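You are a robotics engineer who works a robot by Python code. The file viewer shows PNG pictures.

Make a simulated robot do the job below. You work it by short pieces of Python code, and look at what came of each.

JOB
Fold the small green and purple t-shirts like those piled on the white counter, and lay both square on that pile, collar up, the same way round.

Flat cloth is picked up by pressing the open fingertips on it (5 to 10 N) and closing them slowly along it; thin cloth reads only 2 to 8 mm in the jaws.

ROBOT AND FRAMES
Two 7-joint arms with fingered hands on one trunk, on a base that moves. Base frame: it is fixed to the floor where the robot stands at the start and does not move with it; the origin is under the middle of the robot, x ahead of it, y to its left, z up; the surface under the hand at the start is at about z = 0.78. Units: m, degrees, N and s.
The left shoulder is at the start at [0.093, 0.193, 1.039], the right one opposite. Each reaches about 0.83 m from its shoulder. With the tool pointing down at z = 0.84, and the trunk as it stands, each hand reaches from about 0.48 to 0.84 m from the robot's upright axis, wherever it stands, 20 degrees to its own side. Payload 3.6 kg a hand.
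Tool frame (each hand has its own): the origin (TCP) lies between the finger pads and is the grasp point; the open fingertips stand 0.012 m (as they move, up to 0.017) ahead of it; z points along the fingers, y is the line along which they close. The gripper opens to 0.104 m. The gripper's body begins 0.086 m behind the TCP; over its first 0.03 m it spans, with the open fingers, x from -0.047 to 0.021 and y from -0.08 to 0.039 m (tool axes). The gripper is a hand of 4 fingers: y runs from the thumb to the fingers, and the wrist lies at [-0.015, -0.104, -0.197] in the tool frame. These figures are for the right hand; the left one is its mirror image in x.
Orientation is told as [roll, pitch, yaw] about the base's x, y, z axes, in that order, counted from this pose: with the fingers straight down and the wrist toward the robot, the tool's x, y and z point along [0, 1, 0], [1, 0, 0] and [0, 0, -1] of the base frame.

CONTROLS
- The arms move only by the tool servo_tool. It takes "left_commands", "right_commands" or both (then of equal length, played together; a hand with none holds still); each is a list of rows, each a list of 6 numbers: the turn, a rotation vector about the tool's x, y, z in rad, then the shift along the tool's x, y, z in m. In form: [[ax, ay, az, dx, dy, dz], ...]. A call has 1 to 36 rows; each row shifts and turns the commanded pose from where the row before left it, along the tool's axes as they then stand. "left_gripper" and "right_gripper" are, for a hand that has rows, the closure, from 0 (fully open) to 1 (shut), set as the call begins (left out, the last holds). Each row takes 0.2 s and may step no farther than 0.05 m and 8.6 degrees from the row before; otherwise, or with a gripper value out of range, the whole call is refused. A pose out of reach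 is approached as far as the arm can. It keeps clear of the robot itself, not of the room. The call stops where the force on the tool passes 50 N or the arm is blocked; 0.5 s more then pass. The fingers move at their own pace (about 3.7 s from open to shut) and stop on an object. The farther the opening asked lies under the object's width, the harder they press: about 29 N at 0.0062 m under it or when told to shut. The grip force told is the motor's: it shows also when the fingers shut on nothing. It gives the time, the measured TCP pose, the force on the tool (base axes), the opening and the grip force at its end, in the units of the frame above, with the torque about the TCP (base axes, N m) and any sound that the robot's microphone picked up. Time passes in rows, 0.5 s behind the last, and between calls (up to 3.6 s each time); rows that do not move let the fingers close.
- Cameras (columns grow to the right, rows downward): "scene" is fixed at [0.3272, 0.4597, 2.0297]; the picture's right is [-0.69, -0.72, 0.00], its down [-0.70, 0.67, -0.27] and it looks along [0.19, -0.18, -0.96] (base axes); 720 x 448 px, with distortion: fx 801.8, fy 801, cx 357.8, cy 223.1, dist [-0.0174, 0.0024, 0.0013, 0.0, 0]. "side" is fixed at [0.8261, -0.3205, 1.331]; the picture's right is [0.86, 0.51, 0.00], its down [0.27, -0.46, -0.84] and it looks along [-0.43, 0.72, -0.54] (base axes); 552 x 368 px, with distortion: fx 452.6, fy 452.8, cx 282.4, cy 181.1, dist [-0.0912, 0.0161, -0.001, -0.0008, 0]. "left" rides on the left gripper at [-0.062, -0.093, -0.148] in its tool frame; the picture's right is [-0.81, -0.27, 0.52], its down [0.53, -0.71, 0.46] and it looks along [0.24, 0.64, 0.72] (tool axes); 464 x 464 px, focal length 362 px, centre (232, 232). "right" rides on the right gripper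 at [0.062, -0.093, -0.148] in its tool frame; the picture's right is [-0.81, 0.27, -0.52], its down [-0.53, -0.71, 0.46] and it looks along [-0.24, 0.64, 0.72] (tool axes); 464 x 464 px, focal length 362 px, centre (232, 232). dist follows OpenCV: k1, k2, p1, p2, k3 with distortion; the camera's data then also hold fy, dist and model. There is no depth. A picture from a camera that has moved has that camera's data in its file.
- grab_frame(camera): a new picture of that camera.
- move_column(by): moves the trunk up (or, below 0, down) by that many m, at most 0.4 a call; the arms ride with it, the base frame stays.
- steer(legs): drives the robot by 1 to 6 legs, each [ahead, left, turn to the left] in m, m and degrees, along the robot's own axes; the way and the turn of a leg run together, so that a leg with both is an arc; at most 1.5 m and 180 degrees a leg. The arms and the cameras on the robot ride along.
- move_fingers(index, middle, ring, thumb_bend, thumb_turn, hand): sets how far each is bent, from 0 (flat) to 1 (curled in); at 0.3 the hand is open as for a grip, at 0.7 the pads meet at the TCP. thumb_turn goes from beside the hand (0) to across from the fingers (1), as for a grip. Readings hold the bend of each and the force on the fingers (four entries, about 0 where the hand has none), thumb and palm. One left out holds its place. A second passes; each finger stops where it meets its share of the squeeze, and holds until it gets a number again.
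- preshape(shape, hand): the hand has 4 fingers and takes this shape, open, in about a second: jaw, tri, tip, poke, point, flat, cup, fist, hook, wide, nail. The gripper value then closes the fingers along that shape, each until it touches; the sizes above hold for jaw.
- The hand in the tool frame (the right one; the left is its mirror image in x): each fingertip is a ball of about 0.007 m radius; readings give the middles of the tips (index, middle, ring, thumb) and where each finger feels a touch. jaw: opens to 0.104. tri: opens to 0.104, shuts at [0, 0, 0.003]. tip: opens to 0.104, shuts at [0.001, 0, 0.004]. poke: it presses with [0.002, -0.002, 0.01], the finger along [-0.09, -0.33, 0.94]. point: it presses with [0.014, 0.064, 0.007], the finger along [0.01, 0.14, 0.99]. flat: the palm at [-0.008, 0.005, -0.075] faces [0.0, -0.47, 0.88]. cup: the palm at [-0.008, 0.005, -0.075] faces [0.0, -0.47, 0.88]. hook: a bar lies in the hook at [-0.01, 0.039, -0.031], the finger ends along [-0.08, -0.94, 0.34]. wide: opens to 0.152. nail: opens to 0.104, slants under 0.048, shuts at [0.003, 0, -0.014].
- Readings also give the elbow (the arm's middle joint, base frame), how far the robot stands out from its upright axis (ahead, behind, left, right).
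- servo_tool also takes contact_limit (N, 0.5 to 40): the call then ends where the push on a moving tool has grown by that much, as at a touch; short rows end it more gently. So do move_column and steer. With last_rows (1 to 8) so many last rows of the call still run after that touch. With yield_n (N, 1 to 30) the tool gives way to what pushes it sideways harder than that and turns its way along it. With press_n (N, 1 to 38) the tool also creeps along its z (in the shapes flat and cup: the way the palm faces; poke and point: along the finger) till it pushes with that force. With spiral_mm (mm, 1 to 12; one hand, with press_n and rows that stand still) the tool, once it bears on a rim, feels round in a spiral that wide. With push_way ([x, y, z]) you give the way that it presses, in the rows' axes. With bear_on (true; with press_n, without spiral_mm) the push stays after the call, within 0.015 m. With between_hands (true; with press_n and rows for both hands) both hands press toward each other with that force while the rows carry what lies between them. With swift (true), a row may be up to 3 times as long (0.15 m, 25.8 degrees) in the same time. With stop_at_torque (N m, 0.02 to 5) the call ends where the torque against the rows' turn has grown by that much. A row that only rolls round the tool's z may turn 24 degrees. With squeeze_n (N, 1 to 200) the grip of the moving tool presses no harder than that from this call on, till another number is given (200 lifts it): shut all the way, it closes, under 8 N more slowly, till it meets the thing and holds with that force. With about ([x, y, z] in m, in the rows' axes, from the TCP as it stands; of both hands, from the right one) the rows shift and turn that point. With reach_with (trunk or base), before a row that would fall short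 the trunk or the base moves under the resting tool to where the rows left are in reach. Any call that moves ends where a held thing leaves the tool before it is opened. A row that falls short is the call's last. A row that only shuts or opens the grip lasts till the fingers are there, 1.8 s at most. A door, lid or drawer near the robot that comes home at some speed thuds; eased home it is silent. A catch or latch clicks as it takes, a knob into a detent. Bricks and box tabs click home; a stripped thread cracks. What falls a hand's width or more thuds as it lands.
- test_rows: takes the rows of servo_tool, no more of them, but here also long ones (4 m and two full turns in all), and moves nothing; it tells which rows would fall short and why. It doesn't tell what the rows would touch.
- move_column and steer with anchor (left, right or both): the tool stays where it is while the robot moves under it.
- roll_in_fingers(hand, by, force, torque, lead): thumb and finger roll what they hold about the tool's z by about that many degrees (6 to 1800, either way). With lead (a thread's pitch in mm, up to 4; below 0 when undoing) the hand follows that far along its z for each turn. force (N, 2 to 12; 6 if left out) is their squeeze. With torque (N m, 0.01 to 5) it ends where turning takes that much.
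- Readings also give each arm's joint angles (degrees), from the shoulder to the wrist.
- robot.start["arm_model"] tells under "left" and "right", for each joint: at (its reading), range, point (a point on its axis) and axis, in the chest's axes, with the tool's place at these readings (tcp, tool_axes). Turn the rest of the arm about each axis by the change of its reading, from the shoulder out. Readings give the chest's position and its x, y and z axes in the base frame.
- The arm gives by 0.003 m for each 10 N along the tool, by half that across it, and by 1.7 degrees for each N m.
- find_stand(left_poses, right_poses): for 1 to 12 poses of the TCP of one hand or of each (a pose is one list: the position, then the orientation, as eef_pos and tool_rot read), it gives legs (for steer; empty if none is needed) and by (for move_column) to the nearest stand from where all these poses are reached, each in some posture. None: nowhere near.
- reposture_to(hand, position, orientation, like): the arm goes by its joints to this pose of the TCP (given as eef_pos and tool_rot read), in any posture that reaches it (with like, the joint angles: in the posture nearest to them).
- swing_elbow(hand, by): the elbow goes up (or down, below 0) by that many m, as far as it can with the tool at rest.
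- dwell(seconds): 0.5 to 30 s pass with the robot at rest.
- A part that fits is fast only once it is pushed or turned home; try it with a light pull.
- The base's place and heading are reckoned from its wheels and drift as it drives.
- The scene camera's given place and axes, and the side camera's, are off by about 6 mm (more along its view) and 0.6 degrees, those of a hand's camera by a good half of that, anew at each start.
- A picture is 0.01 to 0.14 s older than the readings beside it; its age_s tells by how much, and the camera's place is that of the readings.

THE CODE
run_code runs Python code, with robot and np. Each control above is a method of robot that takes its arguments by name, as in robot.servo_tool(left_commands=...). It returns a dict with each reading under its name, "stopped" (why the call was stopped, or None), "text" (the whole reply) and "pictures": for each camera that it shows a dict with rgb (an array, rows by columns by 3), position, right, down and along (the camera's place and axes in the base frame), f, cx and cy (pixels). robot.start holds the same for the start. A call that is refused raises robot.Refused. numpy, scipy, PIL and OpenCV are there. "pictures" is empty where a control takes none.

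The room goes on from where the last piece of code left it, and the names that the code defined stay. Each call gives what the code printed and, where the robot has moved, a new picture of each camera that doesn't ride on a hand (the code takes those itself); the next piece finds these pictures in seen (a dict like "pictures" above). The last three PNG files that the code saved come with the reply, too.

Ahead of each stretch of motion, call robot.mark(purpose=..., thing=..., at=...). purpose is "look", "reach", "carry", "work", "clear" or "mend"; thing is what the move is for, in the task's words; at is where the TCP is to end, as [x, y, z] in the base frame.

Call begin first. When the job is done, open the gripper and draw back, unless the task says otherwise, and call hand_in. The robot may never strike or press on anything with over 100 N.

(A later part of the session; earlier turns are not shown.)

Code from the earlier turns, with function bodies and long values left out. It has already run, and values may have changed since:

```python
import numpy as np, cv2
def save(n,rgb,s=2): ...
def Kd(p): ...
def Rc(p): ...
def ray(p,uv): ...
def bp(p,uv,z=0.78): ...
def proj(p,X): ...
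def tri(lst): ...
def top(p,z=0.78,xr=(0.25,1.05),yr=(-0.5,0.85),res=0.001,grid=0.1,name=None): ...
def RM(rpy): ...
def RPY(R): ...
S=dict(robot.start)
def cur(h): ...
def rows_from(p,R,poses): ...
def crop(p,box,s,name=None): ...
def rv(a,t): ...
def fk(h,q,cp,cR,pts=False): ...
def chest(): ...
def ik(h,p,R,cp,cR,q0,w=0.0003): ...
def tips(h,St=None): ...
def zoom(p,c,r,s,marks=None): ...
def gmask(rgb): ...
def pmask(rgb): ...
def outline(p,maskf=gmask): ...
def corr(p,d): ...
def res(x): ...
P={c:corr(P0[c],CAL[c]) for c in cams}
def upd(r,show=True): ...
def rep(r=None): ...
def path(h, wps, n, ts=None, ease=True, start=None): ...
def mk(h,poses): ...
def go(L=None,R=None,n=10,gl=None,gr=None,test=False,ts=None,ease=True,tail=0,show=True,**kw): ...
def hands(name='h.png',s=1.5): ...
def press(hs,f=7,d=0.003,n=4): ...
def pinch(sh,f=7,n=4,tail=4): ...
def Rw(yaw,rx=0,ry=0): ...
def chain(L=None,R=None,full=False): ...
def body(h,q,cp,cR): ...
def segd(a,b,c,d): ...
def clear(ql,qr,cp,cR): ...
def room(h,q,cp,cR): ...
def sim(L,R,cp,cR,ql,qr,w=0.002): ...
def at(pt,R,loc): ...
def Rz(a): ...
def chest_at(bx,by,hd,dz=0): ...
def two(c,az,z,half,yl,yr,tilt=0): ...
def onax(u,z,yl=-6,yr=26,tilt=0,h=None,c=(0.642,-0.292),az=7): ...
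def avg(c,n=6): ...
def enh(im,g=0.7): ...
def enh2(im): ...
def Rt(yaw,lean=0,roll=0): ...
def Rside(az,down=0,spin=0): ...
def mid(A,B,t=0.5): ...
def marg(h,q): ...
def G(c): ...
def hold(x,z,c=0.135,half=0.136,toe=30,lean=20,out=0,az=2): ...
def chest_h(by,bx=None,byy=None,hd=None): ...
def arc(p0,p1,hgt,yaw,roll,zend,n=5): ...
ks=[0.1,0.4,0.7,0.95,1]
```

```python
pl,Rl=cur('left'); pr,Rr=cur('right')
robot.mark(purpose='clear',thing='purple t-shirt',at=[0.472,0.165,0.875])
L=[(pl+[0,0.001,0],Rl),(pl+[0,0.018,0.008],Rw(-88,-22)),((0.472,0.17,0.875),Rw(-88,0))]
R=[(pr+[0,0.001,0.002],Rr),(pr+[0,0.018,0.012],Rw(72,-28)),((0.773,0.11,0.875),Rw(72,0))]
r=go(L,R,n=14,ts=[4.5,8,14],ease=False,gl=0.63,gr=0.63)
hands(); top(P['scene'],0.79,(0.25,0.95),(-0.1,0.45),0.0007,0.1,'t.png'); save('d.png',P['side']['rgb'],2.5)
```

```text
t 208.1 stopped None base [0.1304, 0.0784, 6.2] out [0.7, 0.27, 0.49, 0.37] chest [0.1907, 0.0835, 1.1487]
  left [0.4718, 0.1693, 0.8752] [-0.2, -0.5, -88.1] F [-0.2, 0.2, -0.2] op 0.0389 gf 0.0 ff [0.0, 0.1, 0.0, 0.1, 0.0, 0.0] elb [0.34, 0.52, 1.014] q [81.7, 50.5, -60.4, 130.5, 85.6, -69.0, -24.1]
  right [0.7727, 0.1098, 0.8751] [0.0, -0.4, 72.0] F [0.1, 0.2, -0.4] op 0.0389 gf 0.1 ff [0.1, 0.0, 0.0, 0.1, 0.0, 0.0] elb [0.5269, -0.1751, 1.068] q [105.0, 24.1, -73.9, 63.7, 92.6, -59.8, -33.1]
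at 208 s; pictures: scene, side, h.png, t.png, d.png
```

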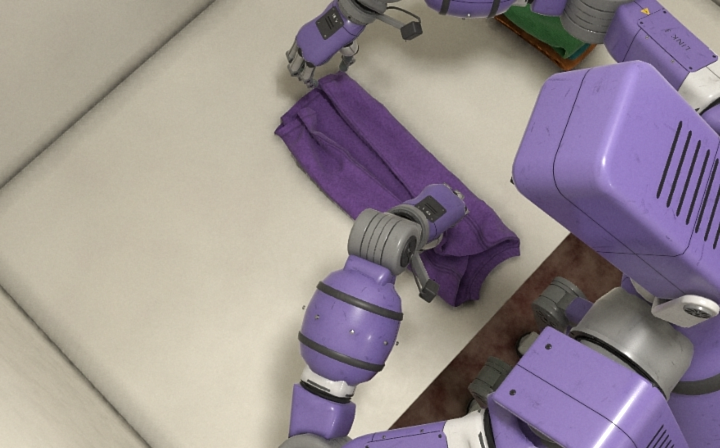

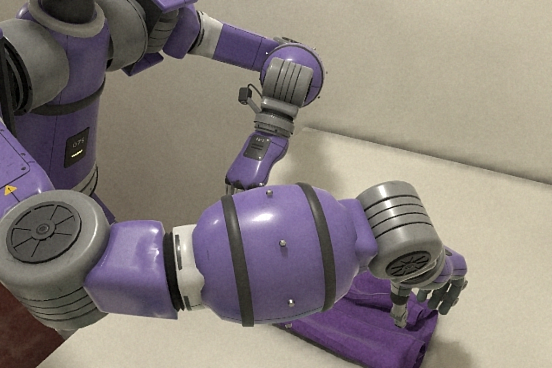

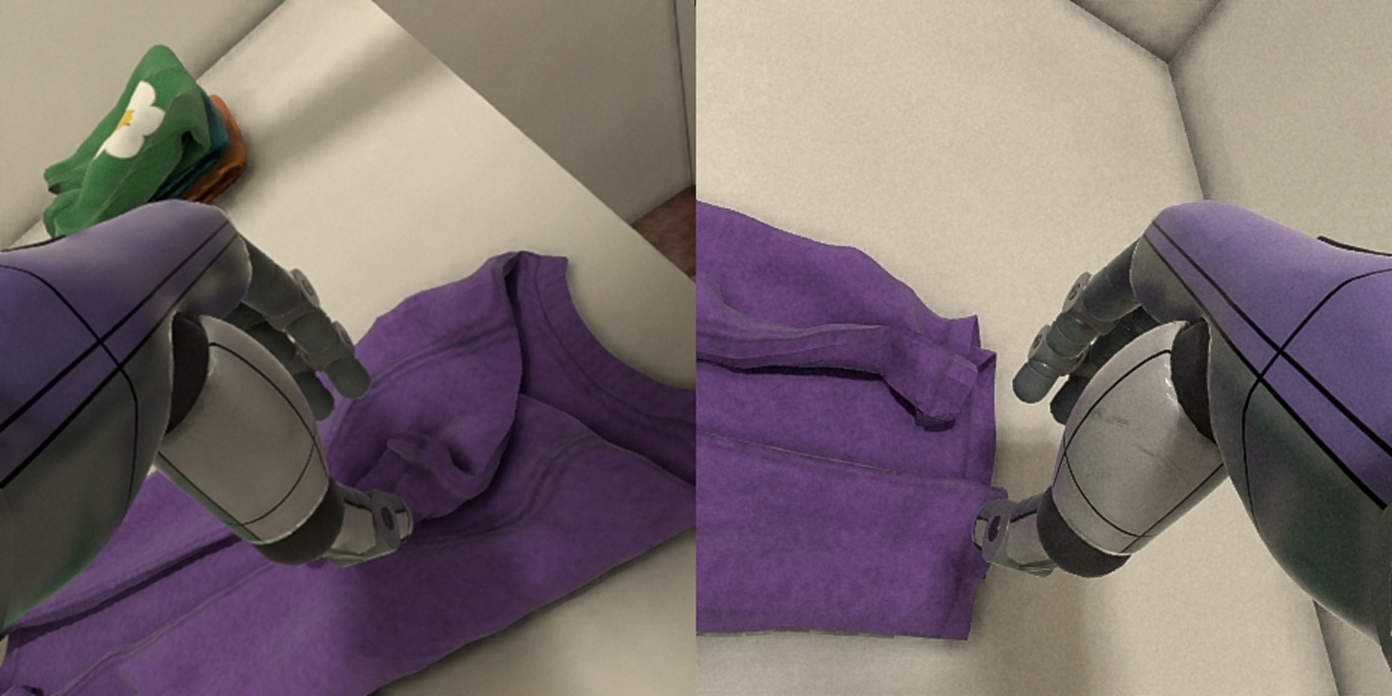

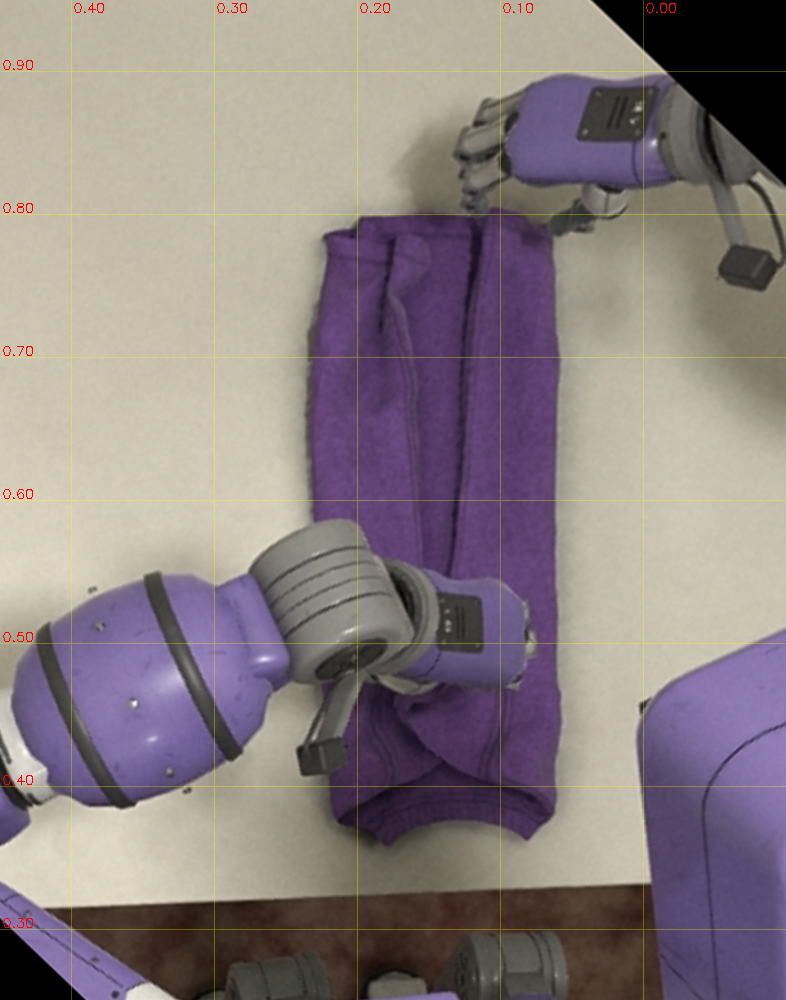

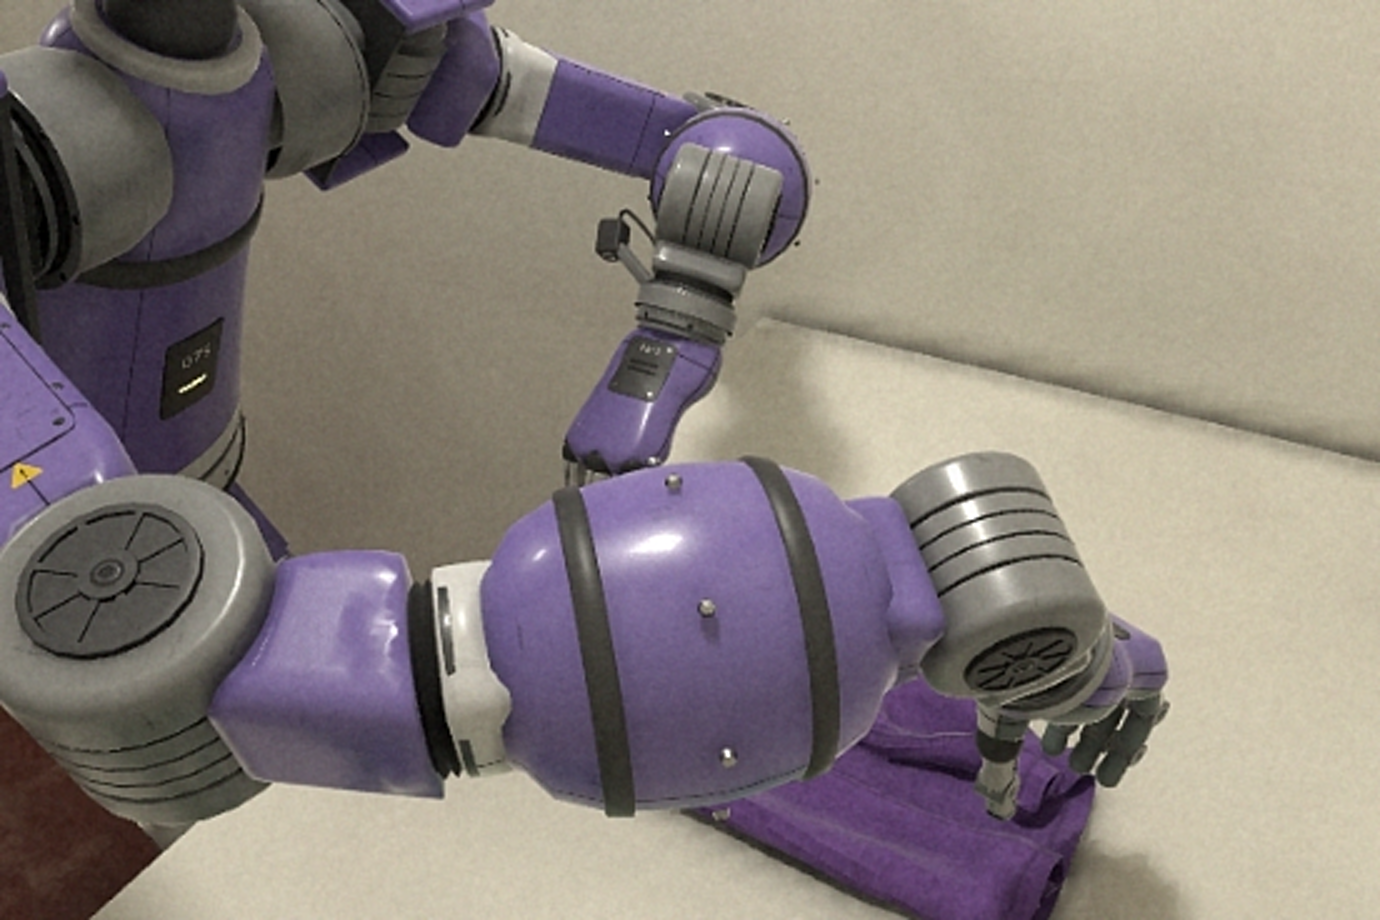

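```python
pl_=avg('left',6)
im=pl_['rgb'][150:430,180:464].astype(float); im=np.clip(im*2.2,0,255).astype(np.uint8); save('z.png',im,4)
for uv in [(260,295),(280,292),(305,305),(327,322),(290,340),(345,265),(340,175)]:
    print(uv,bp(pl_,[uv],0.805).round(3),bp(pl_,[uv],0.82).round(3))
```

```text
(260, 295) [[0.48  0.132 0.805]] [[0.475 0.141 0.82 ]]
(280, 292) [[0.466 0.137 0.805]] [[0.461 0.146 0.82 ]]
(305, 305) [[0.453 0.154 0.805]] [[0.45  0.162 0.82 ]]
(327, 322) [[0.445 0.171 0.805]] [[0.442 0.177 0.82 ]]
(290, 340) [[0.471 0.171 0.805]] [[0.466 0.177 0.82 ]]
(345, 265) [[0.419 0.143 0.805]] [[0.418 0.151 0.82 ]]
(340, 175) [[0.39  0.076 0.805]] [[0.391 0.088 0.82 ]]
at 208 s; pictures: z.png
```

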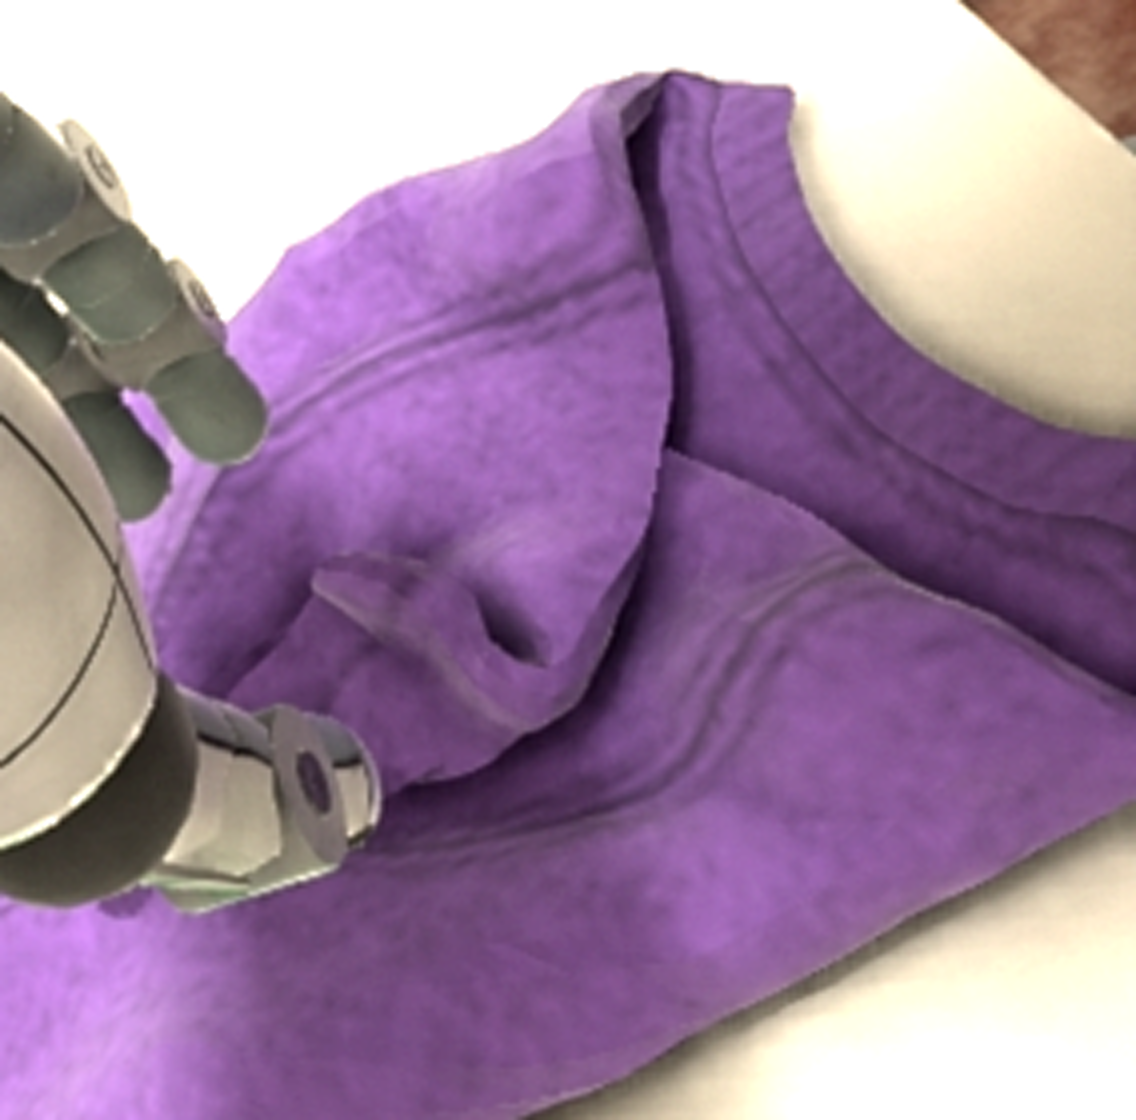

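```python
ql0=np.array(S['left_joint angles']); qr0=np.array(S['right_joint angles'])
def W(x,z,toe,tilt,half=0.052): return two((x,0.140+(x-0.4)*0.03),2,z,half,2-toe,2+toe,tilt)
seq=[W(0.405,0.86,30,0),W(0.405,0.795,30,0),W(0.45,0.88,30,8),W(0.52,0.915,30,15),W(0.58,0.92,30,22),W(0.66,0.90,30,30),W(0.72,0.86,30,35),W(0.75,0.826,30,40)]
for bx,by,hd in [(0.13,0.078,6.2),(0.06,0.078,6.2),(0.0,0.078,6.2),(0.02,0.078,10),(-0.03,0.07,6.2)]:
    print(bx,by,hd); sim([s[0] for s in seq],[s[1] for s in seq],*chest_at(bx,by,hd),ql0,qr0)
```

```text
0.13 0.078 6.2
72 56 [ 63  46 -49 142  51 -88  37] [  85   21  -83  142   34 -113   77] [-3.e-03  4.e+00  4.e+00] (np.float64(0.107), np.float64(0.128)) (np.float64(0.115), np.float64(0.288))
47 31 [ 41  50 -49 142  28 -73  32] [ 77  30 -95 142  11 -99  77] [0.02 4.   4.  ] (np.float64(0.037), np.float64(0.121)) (np.float64(0.048), np.float64(0.235))
27 22 [ 64  41 -41 142  54 -99  38] [ 88  34 -72 142  48 -99  70] [0.023 4.    4.   ] (np.float64(0.113), np.float64(0.149)) (np.float64(0.143), np.float64(0.221))
0 0 [  74   36  -39  131   62 -103   36] [ 92  37 -63 132  61 -94  61] [0.04 4.   4.  ] (np.float64(0.133), np.float64(0.167)) (np.float64(0.179), np.float64(0.204))
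0 0 [  81   29  -40  111   65 -104   28] [ 95  34 -60 114  70 -92  48] [0.04 4.   4.  ] (np.float64(0.15), np.float64(0.195)) (np.float64(0.18), np.float64(0.219))
0 0 [  90   20  -43   80   65 -102   14] [ 98  26 -60  85  75 -91  31] [0.04 4.   4.  ] (np.float64(0.153), np.float64(0.242)) (np.float64(0.153), np.float64(0.261))
0 0 [ 99   8 -46  43  63 -95  -4] [101  14 -61  53  76 -88  13] [0.04 4.   4.  ] (np.float64(0.108), np.float64(0.304)) (np.float64(0.108), np.float64(0.322))
19 8 [107  -3 -47  11  63 -85 -18] [107  -2 -60  11  76 -83  -9] [0.044 4.    4.   ] (np.float64(0.075), np.float64(0.348)) (np.float64(0.071), np.float64(0.353))
0.06 0.078 6.2
24 21 [ 64  46 -50 142  43 -86  38] [  74   33  -66  142   30 -101   59] [0.025 4.    4.   ] (np.float64(0.123), np.float64(0.126)) (np.float64(0.117), np.float64(0.225))
0 0 [ 52  49 -55 142  24 -75  39] [ 65  39 -74 141  14 -88  59] [0.04 4.   4.  ] (np.float64(0.065), np.float64(0.117)) (np.float64(0.065), np.float64(0.193))
0 0 [ 71  42 -47 136  52 -91  37] [ 79  36 -59 136  44 -96  56] [0.04 4.   4.  ] (np.float64(0.136), np.float64(0.138)) (np.float64(0.143), np.float64(0.21))
0 0 [ 83  34 -45 115  63 -96  29] [ 87  32 -52 118  59 -96  45] [0.04 4.   4.  ] (np.float64(0.16), np.float64(0.173)) (np.float64(0.17), np.float64(0.23))
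0 0 [ 91  26 -46  93  66 -98  20] [ 92  26 -51  97  65 -96  34] [0.04 4.   4.  ] (np.float64(0.18), np.float64(0.21)) (np.float64(0.18), np.float64(0.259))
0 0 [102  11 -49  51  66 -94   1] [100  15 -52  59  67 -93  14] [0.04 4.   4.  ] (np.float64(0.153), np.float64(0.286)) (np.float64(0.153), np.float64(0.322))
30 18 [111  -3 -50  11  65 -81 -18] [111  -2 -51  11  67 -81 -10] [0.048 4.    4.   ] (np.float64(0.116), np.float64(0.345)) (np.float64(0.113), np.float64(0.356))
65 52 [108  -3 -50  11  65 -76 -18] [108  -2 -51  11  67 -76 -10] [0.058 6.    6.   ] (np.float64(0.089), np.float64(0.345)) (np.float64(0.085), np.float64(0.356))
0.0 0.078 6.2
0 0 [ 68  45 -51 137  40 -83  37] [ 75  37 -62 138  31 -92  54] [0.04 4.   4.  ] (np.float64(0.13), np.float64(0.128)) (np.float64(0.13), np.float64(0.204))
0 0 [ 60  45 -55 131  31 -73  35] [ 68  39 -68 132  22 -82  53] [0.04 4.   4.  ] (np.float64(0.065), np.float64(0.129)) (np.float64(0.065), np.float64(0.196))
0 0 [ 77  38 -49 123  54 -87  31] [ 82  35 -57 125  47 -90  47] [0.04 4.   4.  ] (np.float64(0.146), np.float64(0.152)) (np.float64(0.148), np.float64(0.216))
0 0 [ 89  29 -48 100  62 -92  22] [ 90  29 -52 104  59 -92  36] [0.04 4.   4.  ] (np.float64(0.177), np.float64(0.193)) (np.float64(0.179), np.float64(0.247))
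0 0 [ 97  19 -49  73  65 -93  10] [ 97  21 -52  79  64 -92  23] [0.04 4.   4.  ] (np.float64(0.18), np.float64(0.241)) (np.float64(0.18), np.float64(0.287))
16 3 [114  -3 -49  11  65 -83 -18] [114  -2 -51  12  66 -83 -10] [0.043 4.    4.   ] (np.float64(0.156), np.float64(0.343)) (np.float64(0.154), np.float64(0.359))
70 57 [111  -3 -49  11  64 -73 -18] [111  -1 -50  11  65 -73 -11] [0.058 6.    6.   ] (np.float64(0.125), np.float64(0.343)) (np.float64(0.122), np.float64(0.359))
105 91 [108  -3 -50  11  64 -68 -17] [108  -1 -50  11  65 -68 -10] [0.062 6.    6.   ] (np.float64(0.098), np.float64(0.343)) (np.float64(0.095), np.float64(0.359))
0.02 0.078 10
0 6 [ 68  41 -53 138  39 -85  36] [ 73  41 -62 142  31 -94  58] [0.037 4.    4.   ] (np.float64(0.121), np.float64(0.131)) (np.float64(0.128), np.float64(0.207))
0 0 [ 61  42 -58 133  30 -75  34] [ 65  43 -68 138  18 -84  58] [0.04 4.   4.  ] (np.float64(0.065), np.float64(0.131)) (np.float64(0.065), np.float64(0.192))
0 0 [ 77  35 -51 124  52 -89  31] [ 79  41 -56 132  47 -92  52] [0.04 4.   4.  ] (np.float64(0.138), np.float64(0.153)) (np.float64(0.148), np.float64(0.209))
0 0 [ 88  25 -49 102  62 -93  23] [ 88  36 -51 112  60 -93  41] [0.04 4.   4.  ] (np.float64(0.171), np.float64(0.191)) (np.float64(0.179), np.float64(0.235))
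0 0 [ 97  16 -50  75  65 -94  11] [ 94  29 -50  89  66 -93  29] [0.04 4.   4.  ] (np.float64(0.18), np.float64(0.237)) (np.float64(0.18), np.float64(0.27))
11 0 [114  -7 -50  11  65 -84 -18] [104  14 -51  46  67 -90   6] [0.042 4.    4.   ] (np.float64(0.155), np.float64(0.34)) (np.float64(0.153), np.float64(0.351))
66 35 [111  -7 -50  11  64 -74 -18] [111   3 -51  11  67 -78 -11] [0.057 4.    4.   ] (np.float64(0.124), np.float64(0.34)) (np.float64(0.117), np.float64(0.364))
101 70 [108  -7 -50  11  63 -69 -17] [108   3 -51  11  67 -72 -11] [0.066 6.    6.   ] (np.float64(0.097), np.float64(0.34)) (np.float64(0.089), np.float64(0.364))
-0.03 0.07 6.2
0 0 [ 71  44 -51 131  43 -79  34] [ 78  36 -63 131  34 -88  52] [0.04 4.   4.  ] (np.float64(0.13), np.float64(0.136)) (np.float64(0.13), np.float64(0.204))
0 0 [ 64  44 -55 126  35 -70  32] [ 72  37 -68 126  25 -79  51] [0.04 4.   4.  ] (np.float64(0.065), np.float64(0.138)) (np.float64(0.065), np.float64(0.198))
0 0 [ 80  38 -50 116  55 -85  27] [ 85  33 -58 118  49 -87  44] [0.04 4.   4.  ] (np.float64(0.148), np.float64(0.162)) (np.float64(0.148), np.float64(0.219))
0 0 [ 92  27 -49  91  63 -90  17] [ 93  26 -54  95  60 -89  32] [0.04 4.   4.  ] (np.float64(0.179), np.float64(0.207)) (np.float64(0.179), np.float64(0.255))
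0 0 [101  16 -50  61  66 -91   4] [101  17 -53  67  65 -89  18] [0.04 4.   4.  ] (np.float64(0.18), np.float64(0.265)) (np.float64(0.18), np.float64(0.304))
36 24 [115  -2 -50  11  66 -79 -19] [114  -3 -51  11  66 -79 -10] [0.049 4.    4.   ] (np.float64(0.16), np.float64(0.35)) (np.float64(0.158), np.float64(0.352))
90 77 [111  -2 -50  11  65 -69 -18] [111  -2 -50  11  65 -69 -10] [0.06 6.   6.  ] (np.float64(0.129), np.float64(0.35)) (np.float64(0.126), np.float64(0.352))
126 112 [108  -2 -51  11  65 -64 -17] [108  -1 -50  11  65 -64 -10] [0.063 6.    6.   ] (np.float64(0.103), np.float64(0.35)) (np.float64(0.099), np.float64(0.352))
at 208 s; pictures: none, as the robot has not moved
```

```python
robot.mark(purpose='work',thing='purple t-shirt',at=[0.468,0.235,0.821])
L=[((0.466,0.135,0.85),Rw(-88,18)),((0.466,0.135,0.821),Rw(-88,22)),((0.468,0.18,0.820),Rw(-88,22)),((0.470,0.228,0.821),Rw(-88,22)),((0.485,0.245,0.86),Rw(-75,10))]
R=[((0.70,0.08,0.89),Rw(55)),((0.62,0.06,0.89),Rw(40))]
Lp=path('left',L,20,[4,7,11.5,16,20],False); Rp=path('right',R,20,None,True)
sim(Lp[1::3],Rp[1::3],*chest(),ql0,qr0)
t=robot.test_rows(left_commands=mk('left',Lp),right_commands=mk('right',Rp)); print([k for k in t if 'short' in k])
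```

```text
0 0 [ 86  41 -67 130  76 -78 -13] [105  27 -75  69  91 -59 -28] [0.163 4.    6.   ] (np.float64(0.133), np.float64(0.15)) (np.float64(0.148), np.float64(0.26))
0 0 [ 89  32 -74 127  69 -87  -6] [105  32 -76  79  86 -57 -16] [0.14 4.   6.  ] (np.float64(0.103), np.float64(0.189)) (np.float64(0.153), np.float64(0.235))
0 0 [ 88  31 -76 126  66 -87  -6] [104  37 -76  90  79 -57  -2] [0.113 3.    6.   ] (np.float64(0.082), np.float64(0.194)) (np.float64(0.158), np.float64(0.209))
0 0 [ 87  38 -75 128  68 -85 -11] [103  41 -77 101  70 -58  12] [0.115 3.    6.   ] (np.float64(0.082), np.float64(0.162)) (np.float64(0.16), np.float64(0.188))
0 0 [ 87  45 -73 129  70 -84 -16] [102  45 -76 111  63 -61  25] [0.127 4.    6.   ] (np.float64(0.082), np.float64(0.133)) (np.float64(0.16), np.float64(0.171))
0 0 [ 85  52 -71 130  72 -79 -18] [100  47 -76 118  57 -64  36] [0.141 4.    6.   ] (np.float64(0.088), np.float64(0.107)) (np.float64(0.16), np.float64(0.161))
0 0 [ 85  60 -64 132  78 -70 -16] [ 99  48 -76 124  53 -68  43] [0.139 4.    6.   ] (np.float64(0.128), np.float64(0.079)) (np.float64(0.16), np.float64(0.155))
[]
at 208 s; pictures: scene, side
```

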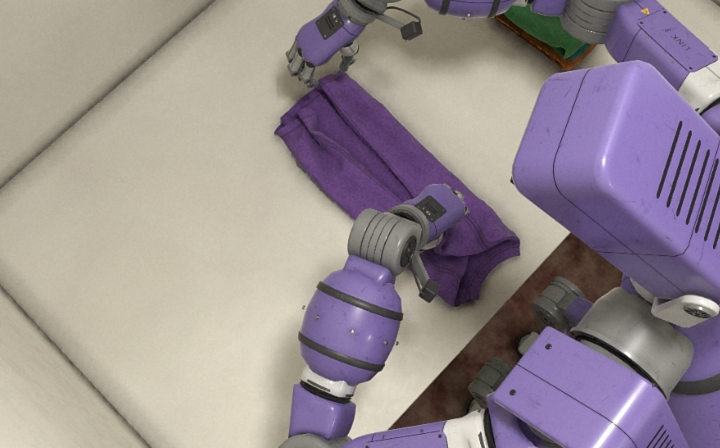

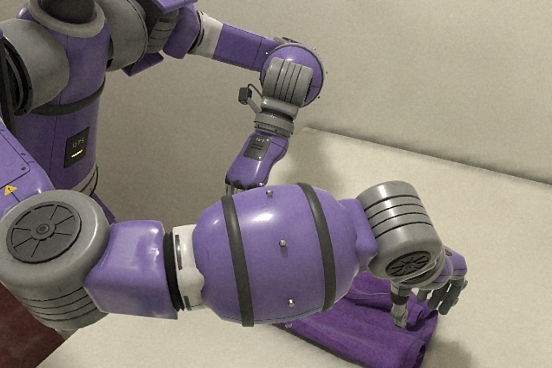

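```python
L=[((0.466,0.135,0.85),Rw(-88,18)),((0.466,0.135,0.821),Rw(-88,22)),((0.468,0.18,0.820),Rw(-88,22)),((0.470,0.225,0.821),Rw(-88,22)),((0.495,0.232,0.865),Rw(-68,10))]
robot.mark(purpose='work',thing='purple t-shirt',at=[0.495,0.232,0.865])
r=upd(robot.servo_tool(left_commands=mk('left',path('left',L,20,[4,7,11.5,16,20],False)),right_commands=mk('right',path('right',R,20,None,True))))
hands(); top(P['scene'],0.79,(0.25,0.95),(-0.1,0.45),0.0007,0.1,'t.png')
```

```text
t 212.5 stopped None base [0.1304, 0.0785, 6.2] out [0.55, 0.27, 0.51, 0.48] chest [0.1905, 0.0835, 1.149]
  left [0.495, 0.2328, 0.8651] [4.2, 9.3, -67.8] F [-0.3, -0.1, -0.3] op 0.0389 gf 0.1 ff [0.1, 0.0, 0.1, 0.1, 0.0, 0.0] elb [0.318, 0.543, 1.04] q [84.7, 57.7, -63.6, 133.8, 72.0, -71.2, -5.4]
  right [0.6199, 0.0602, 0.8899] [-0.2, 0.0, 39.9] F [-0.3, 0.2, -0.5] op 0.0389 gf 0.1 ff [0.0, 0.0, 0.0, 0.1, 0.0, 0.1] elb [0.47, -0.296, 1.074] q [102.3, 48.7, -79.6, 123.5, 53.4, -66.0, 44.3]
at 213 s; pictures: scene, side, h.png, t.png
```

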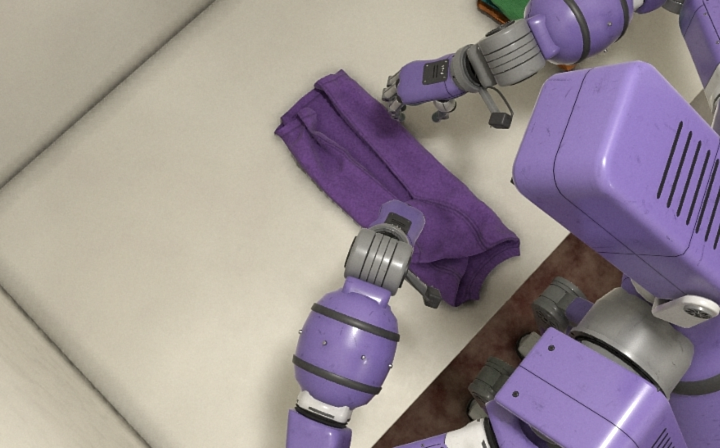

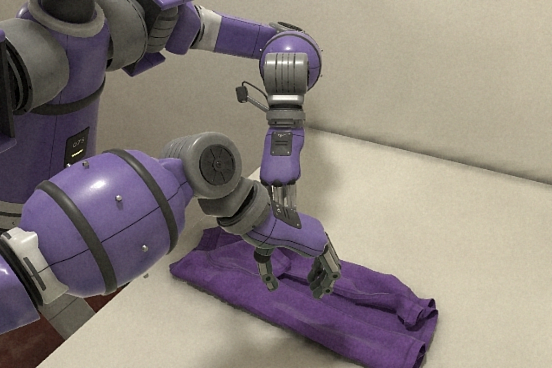

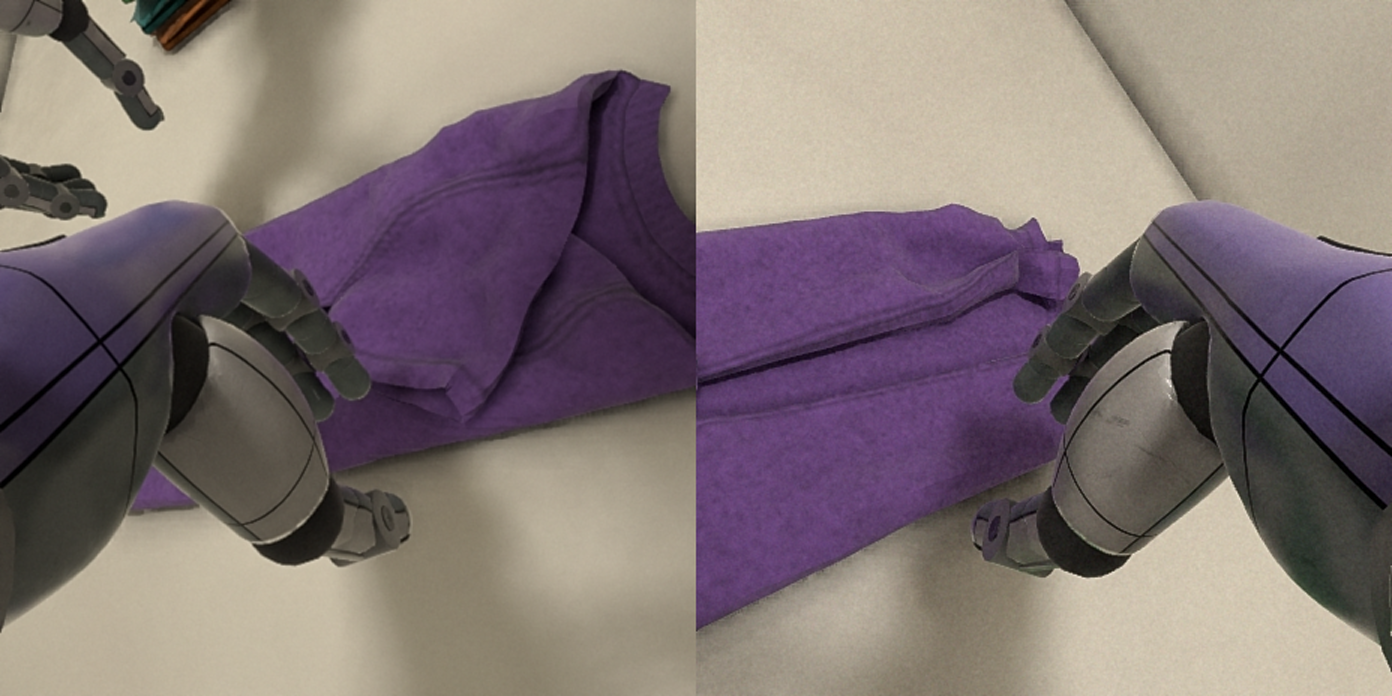

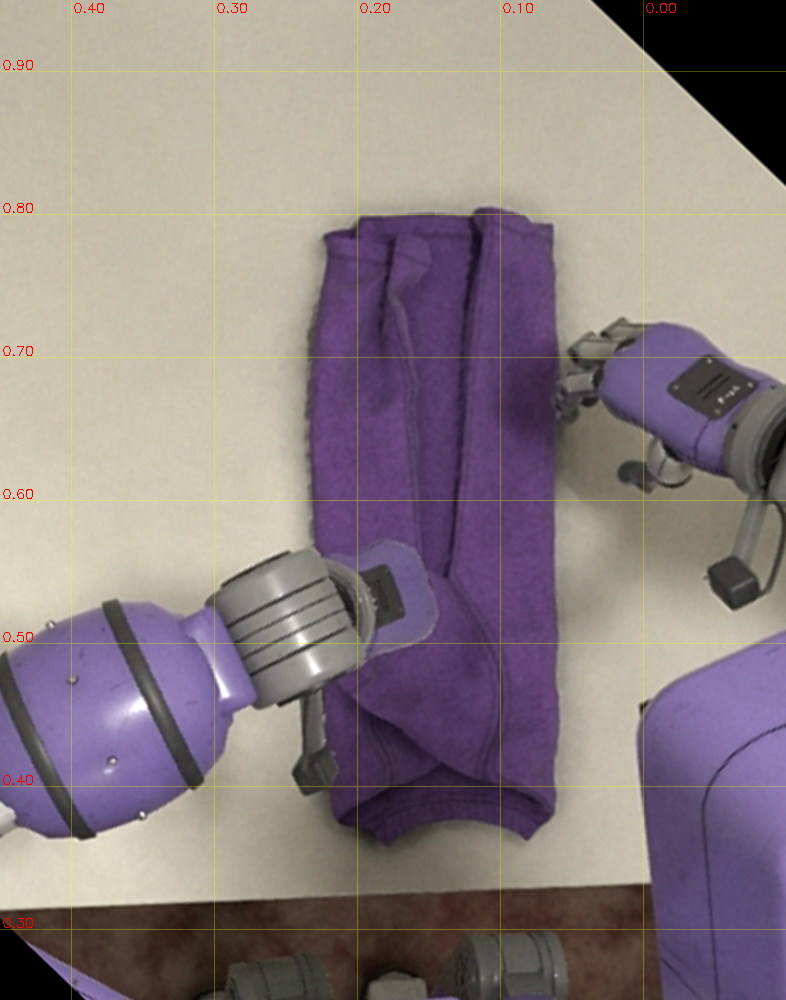

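```python
T0=top(avg('scene',4),0.79,(0.3,0.85),(0.0,0.3),0.0007,0.05)
robot.mark(purpose='reach',thing='purple t-shirt',at=[0.356,0.235,0.865])
r=upd(robot.steer(legs=[[-0.14,0.018,0]]))
hands()
ims=[top(P[c],0.787,(0.3,0.55),(0.0,0.3),0.0005,0.05) for c in ('scene','left','right')]
save('t.png',np.hstack(ims),1)
```

```text
t 214.2 stopped None base [-0.0092, 0.0809, 6.9] out [0.55, 0.27, 0.51, 0.47] chest [0.0495, 0.0849, 1.1491]
  left [0.3538, 0.2349, 0.8655] [4.2, 9.4, -67.7] F [-0.4, -0.1, -0.3] op 0.0389 gf 0.0 ff [0.0, 0.0, 0.1, 0.1, 0.0, 0.0] elb [0.177, 0.545, 1.04] q [84.8, 57.6, -63.6, 133.7, 72.0, -71.4, -5.4]
  right [0.4794, 0.0629, 0.8902] [-0.2, 0.1, 40.1] F [-0.6, 0.2, 0.0] op 0.0389 gf 0.0 ff [0.0, 0.0, 0.1, 0.0, 0.0, 0.1] elb [0.331, -0.293, 1.074] q [102.4, 48.7, -79.6, 123.4, 53.5, -66.0, 44.3]
at 214 s; pictures: scene, side, h.png, t.png
```

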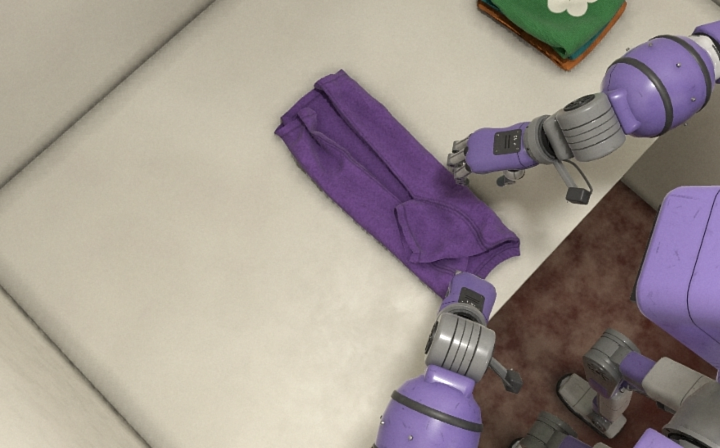

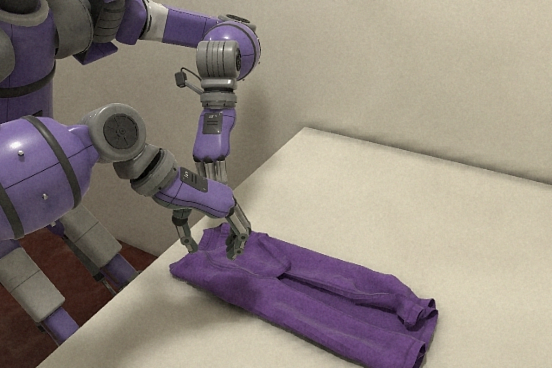

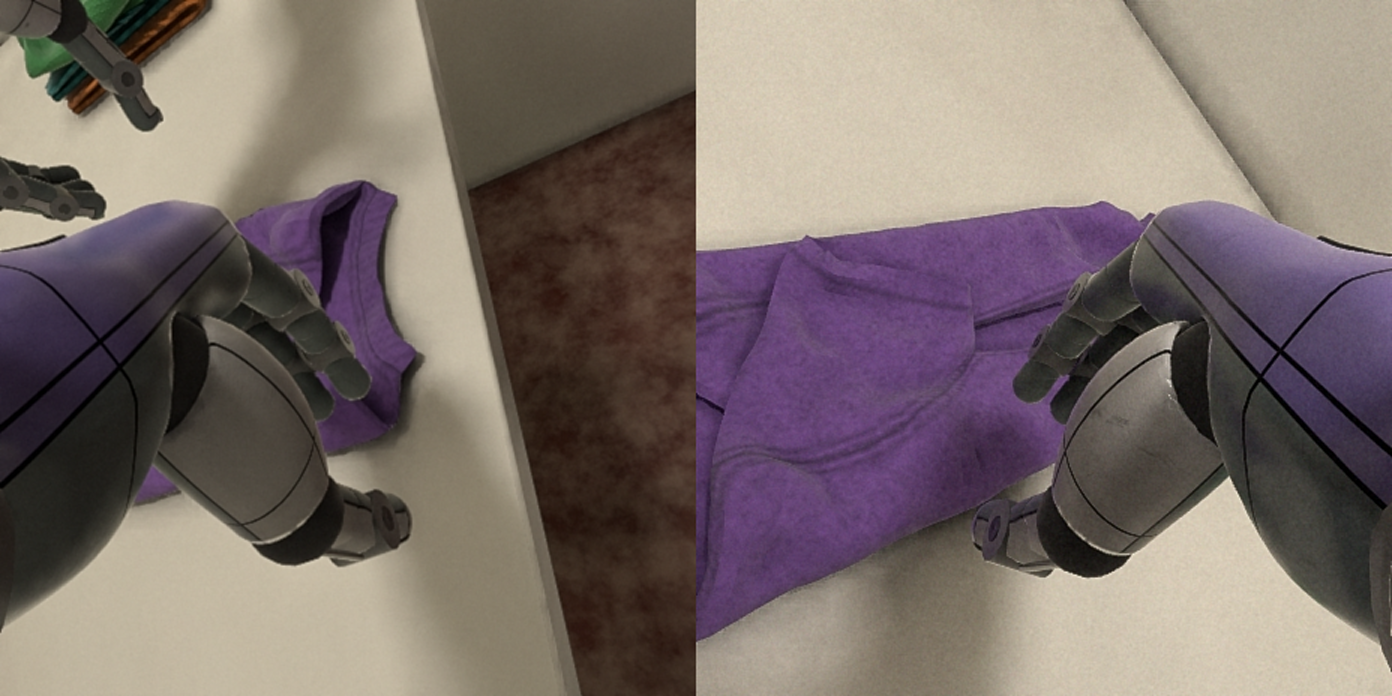

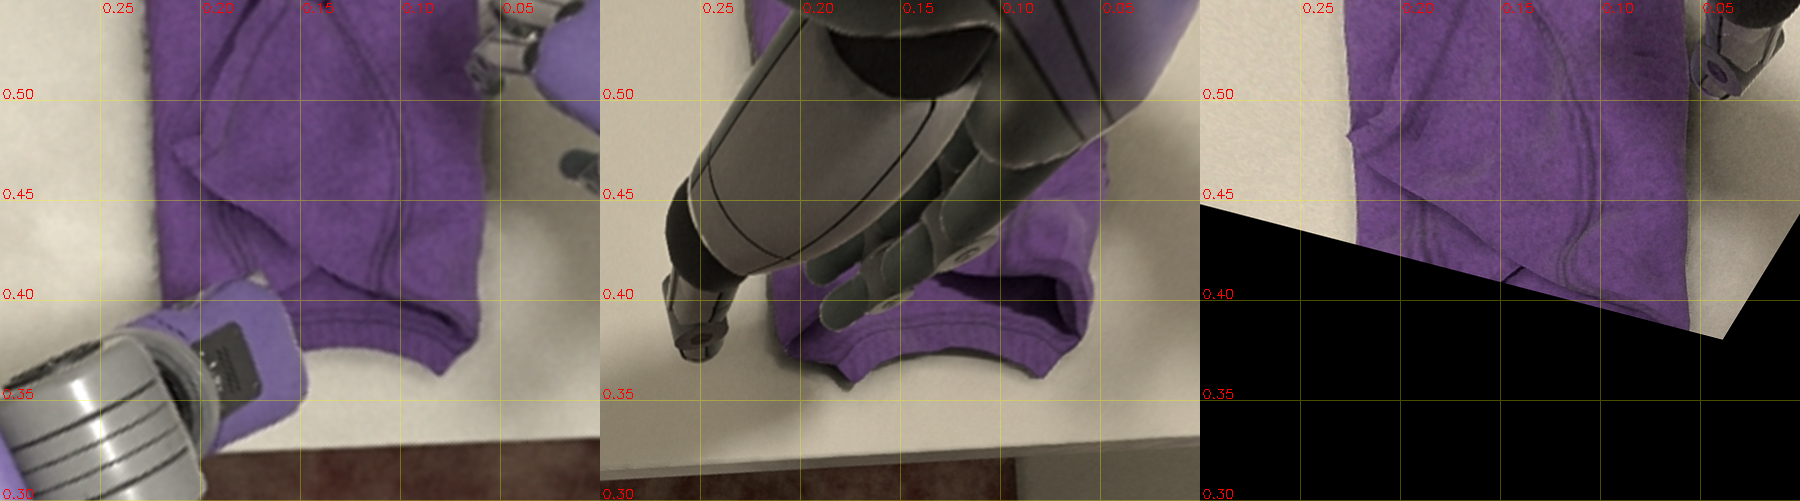

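```python
ql0=np.array(S['left_joint angles']); qr0=np.array(S['right_joint angles'])
pL=np.array([0.405,0.191,0.805]); pR=np.array([0.408,0.087,0.805]); yL,yR=-20,24
L=[(pL+[-0.012,0.012,0.045],Rw(-30)),(pL+[0,0,0.02],Rw(yL)),(pL,Rw(yL))]
R=[(pR+[0.015,-0.006,0.055],Rw(28)),(pR+[0,0,0.025],Rw(yR)),(pR,Rw(yR))]
Lp=path('left',L,13,[7.5,10.5,13]); Rp=path('right',R,13,[7.5,10.5,13])
sim(Lp[::2],Rp[::2],*chest(),ql0,qr0)
print(chain(Lp,Rp))
```

```text
0 0 [ 84  57 -63 134  70 -71  -2] [102  48 -80 125  52 -67  47] [0.118 4.    4.   ] (np.float64(0.134), np.float64(0.08)) (np.float64(0.16), np.float64(0.163))
0 0 [ 82  56 -63 134  64 -70   8] [101  48 -80 128  48 -71  53] [0.099 4.    4.   ] (np.float64(0.133), np.float64(0.083)) (np.float64(0.156), np.float64(0.167))
0 0 [ 79  54 -62 135  55 -70  22] [ 99  46 -81 131  43 -75  60] [0.079 4.    4.   ] (np.float64(0.129), np.float64(0.09)) (np.float64(0.147), np.float64(0.174))
0 0 [ 75  51 -61 136  44 -73  37] [ 96  44 -82 134  37 -80  67] [0.064 4.    4.   ] (np.float64(0.121), np.float64(0.101)) (np.float64(0.132), np.float64(0.184))
0 0 [ 73  46 -62 134  34 -78  46] [ 93  41 -85 134  31 -84  73] [0.027 6.    6.   ] (np.float64(0.104), np.float64(0.121)) (np.float64(0.111), np.float64(0.195))
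0 0 [ 71  45 -63 132  30 -78  48] [ 90  41 -87 133  27 -83  75] [0.015 6.    6.   ] (np.float64(0.086), np.float64(0.128)) (np.float64(0.089), np.float64(0.197))
0 0 [ 69  45 -64 131  28 -76  48] [ 89  40 -88 132  25 -81  75] [0.015 6.    6.   ] (np.float64(0.075), np.float64(0.128)) (np.float64(0.075), np.float64(0.197))
ok
at 214 s; pictures: scene, side
```

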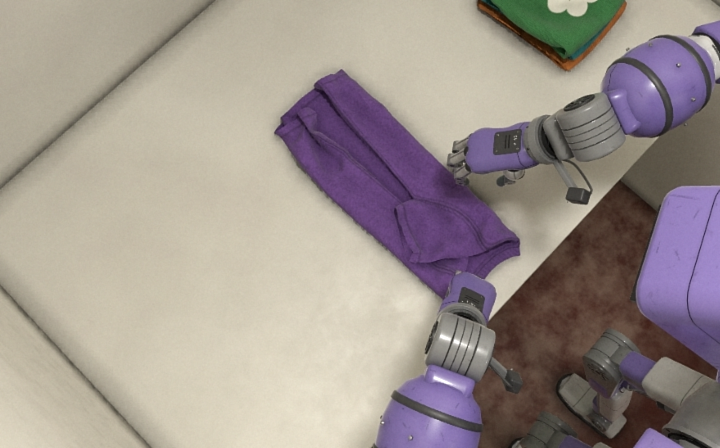

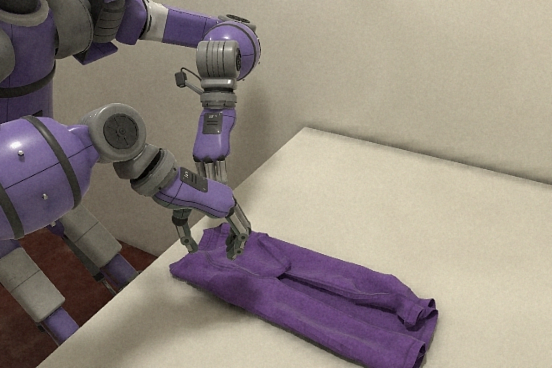

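```python
yL,yR=-22,25
L=[(pL+[-0.012,0.012,0.045],Rw(-32)),(pL+[0,0,0.02],Rw(yL)),(pL,Rw(yL))]
R=[(pR+[0.015,-0.006,0.055],Rw(29)),(pR+[0,0,0.025],Rw(yR)),(pR,Rw(yR))]
robot.mark(purpose='reach',thing='purple t-shirt',at=[0.405,0.191,0.805])
r=go(L,R,n=13,ts=[7.5,10.5,13])
hands()
```

```text
t 217.2 stopped None base [-0.0096, 0.0809, 6.9] out [0.49, 0.27, 0.47, 0.44] chest [0.0498, 0.085, 1.1483]
  left [0.4055, 0.1909, 0.8047] [0.2, -0.2, -22.2] F [-0.3, 0.1, 0.0] op 0.0389 gf 0.0 ff [0.1, 0.1, 0.0, 0.0, 0.1, 0.0] elb [0.184, 0.5, 0.966] q [70.9, 45.6, -65.4, 130.8, 29.4, -74.3, 47.0]
  right [0.4085, 0.0866, 0.8041] [-0.1, -0.1, 25.0] F [0.0, 0.4, -0.1] op 0.0389 gf 0.0 ff [0.0, 0.1, 0.0, 0.1, 0.0, 0.0] elb [0.326, -0.26, 1.006] q [88.8, 40.9, -87.6, 131.7, 24.6, -80.5, 73.7]
at 217 s; pictures: scene, side, h.png
```

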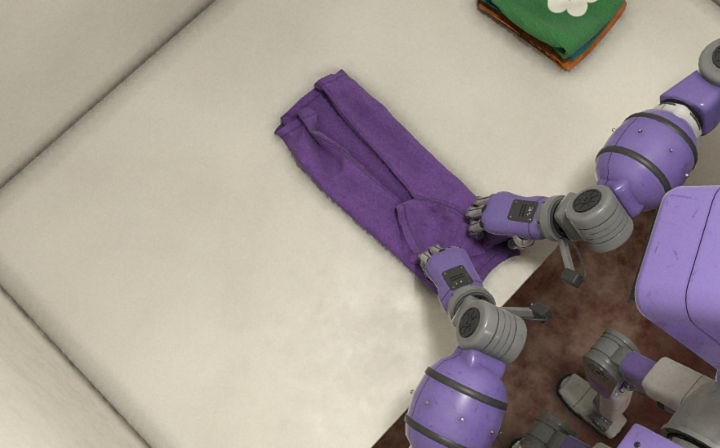

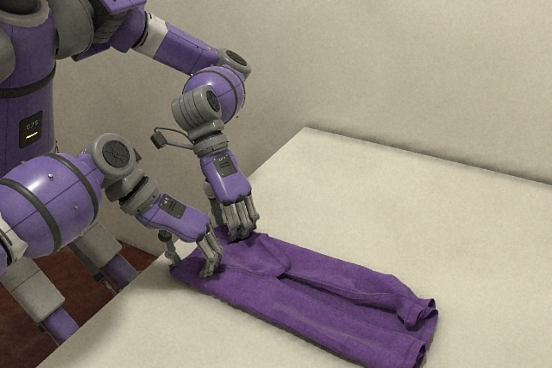

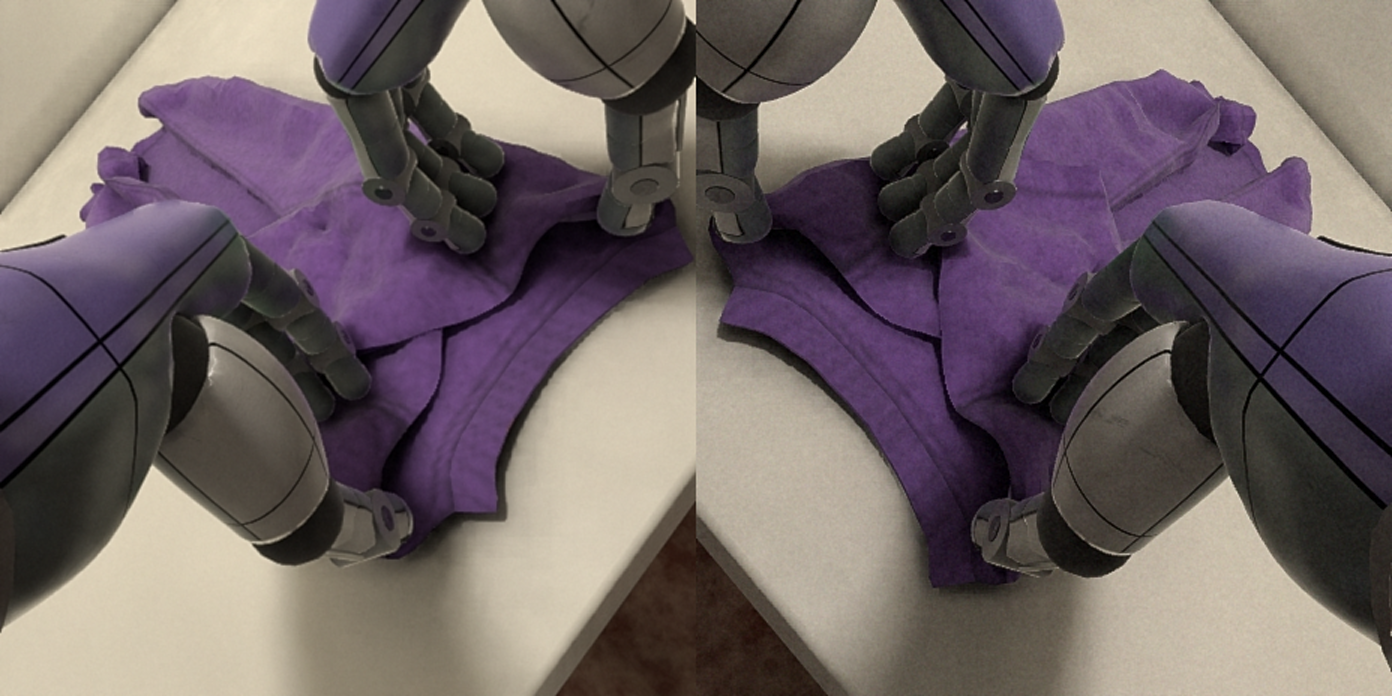

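```python
robot.mark(purpose='reach',thing='purple t-shirt',at=[0.405,0.191,0.795])
r=press(['left','right'],f=7,d=0.006)
r=pinch({'left':0,'right':0},f=7,tail=4)
print(np.round(S['left_fingertips'],3),np.round(S['right_fingertips'],3))
hands()
```

```text
t 218.7 stopped None base [-0.0096, 0.0809, 6.9] out [0.49, 0.27, 0.47, 0.44] chest [0.049, 0.0849, 1.1484]
  left [0.4057, 0.1907, 0.795] [0.1, -0.8, -22.1] F [0.1, 1.4, 8.3] op 0.0383 gf 0.0 ff [0.0, 0.0, 0.0, 0.1, 0.0, 0.0] elb [0.179, 0.5, 0.962] q [69.4, 45.7, -65.7, 129.9, 27.4, -72.4, 47.0]
  right [0.4085, 0.0878, 0.7945] [-0.1, -0.7, 24.9] F [0.2, -1.1, 6.3] op 0.0389 gf 0.0 ff [0.0, 0.0, 0.0, 0.0, 0.0, 0.1] elb [0.323, -0.26, 1.0] q [87.3, 40.7, -88.2, 130.7, 22.2, -79.5, 73.9]
t 222.6 stopped None base [-0.0096, 0.0809, 6.9] out [0.48, 0.27, 0.47, 0.44] chest [0.0493, 0.085, 1.1483]
  left [0.406, 0.1908, 0.7965] [0.0, -0.4, -22.2] F [0.8, -0.2, 7.6] op 0.0 gf 28.9 ff [0.0, 0.0, 0.0, 0.0, 0.0, 0.1] elb [0.18, 0.5, 0.963] q [69.7, 45.6, -65.5, 129.9, 28.2, -72.8, 46.7]
  right [0.4086, 0.0882, 0.7952] [0.0, -0.6, 25.1] F [1.8, 1.9, 6.9] op 0.0 gf 29.0 ff [0.1, 0.1, 0.1, 0.0, 0.1, 0.1] elb [0.323, -0.26, 1.0] q [87.3, 40.6, -88.0, 130.7, 22.5, -79.5, 73.7]
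[[-0.007  0.006  0.005]
 [ 0.01   0.005  0.005]
 [ 0.028 -0.001 -0.   ]
 [-0.001 -0.006  0.004]] [[ 0.006  0.005  0.005]
 [-0.014  0.003  0.004]
 [-0.028 -0.    -0.   ]
 [-0.001 -0.007  0.003]]
at 223 s; pictures: scene, side, h.png
```

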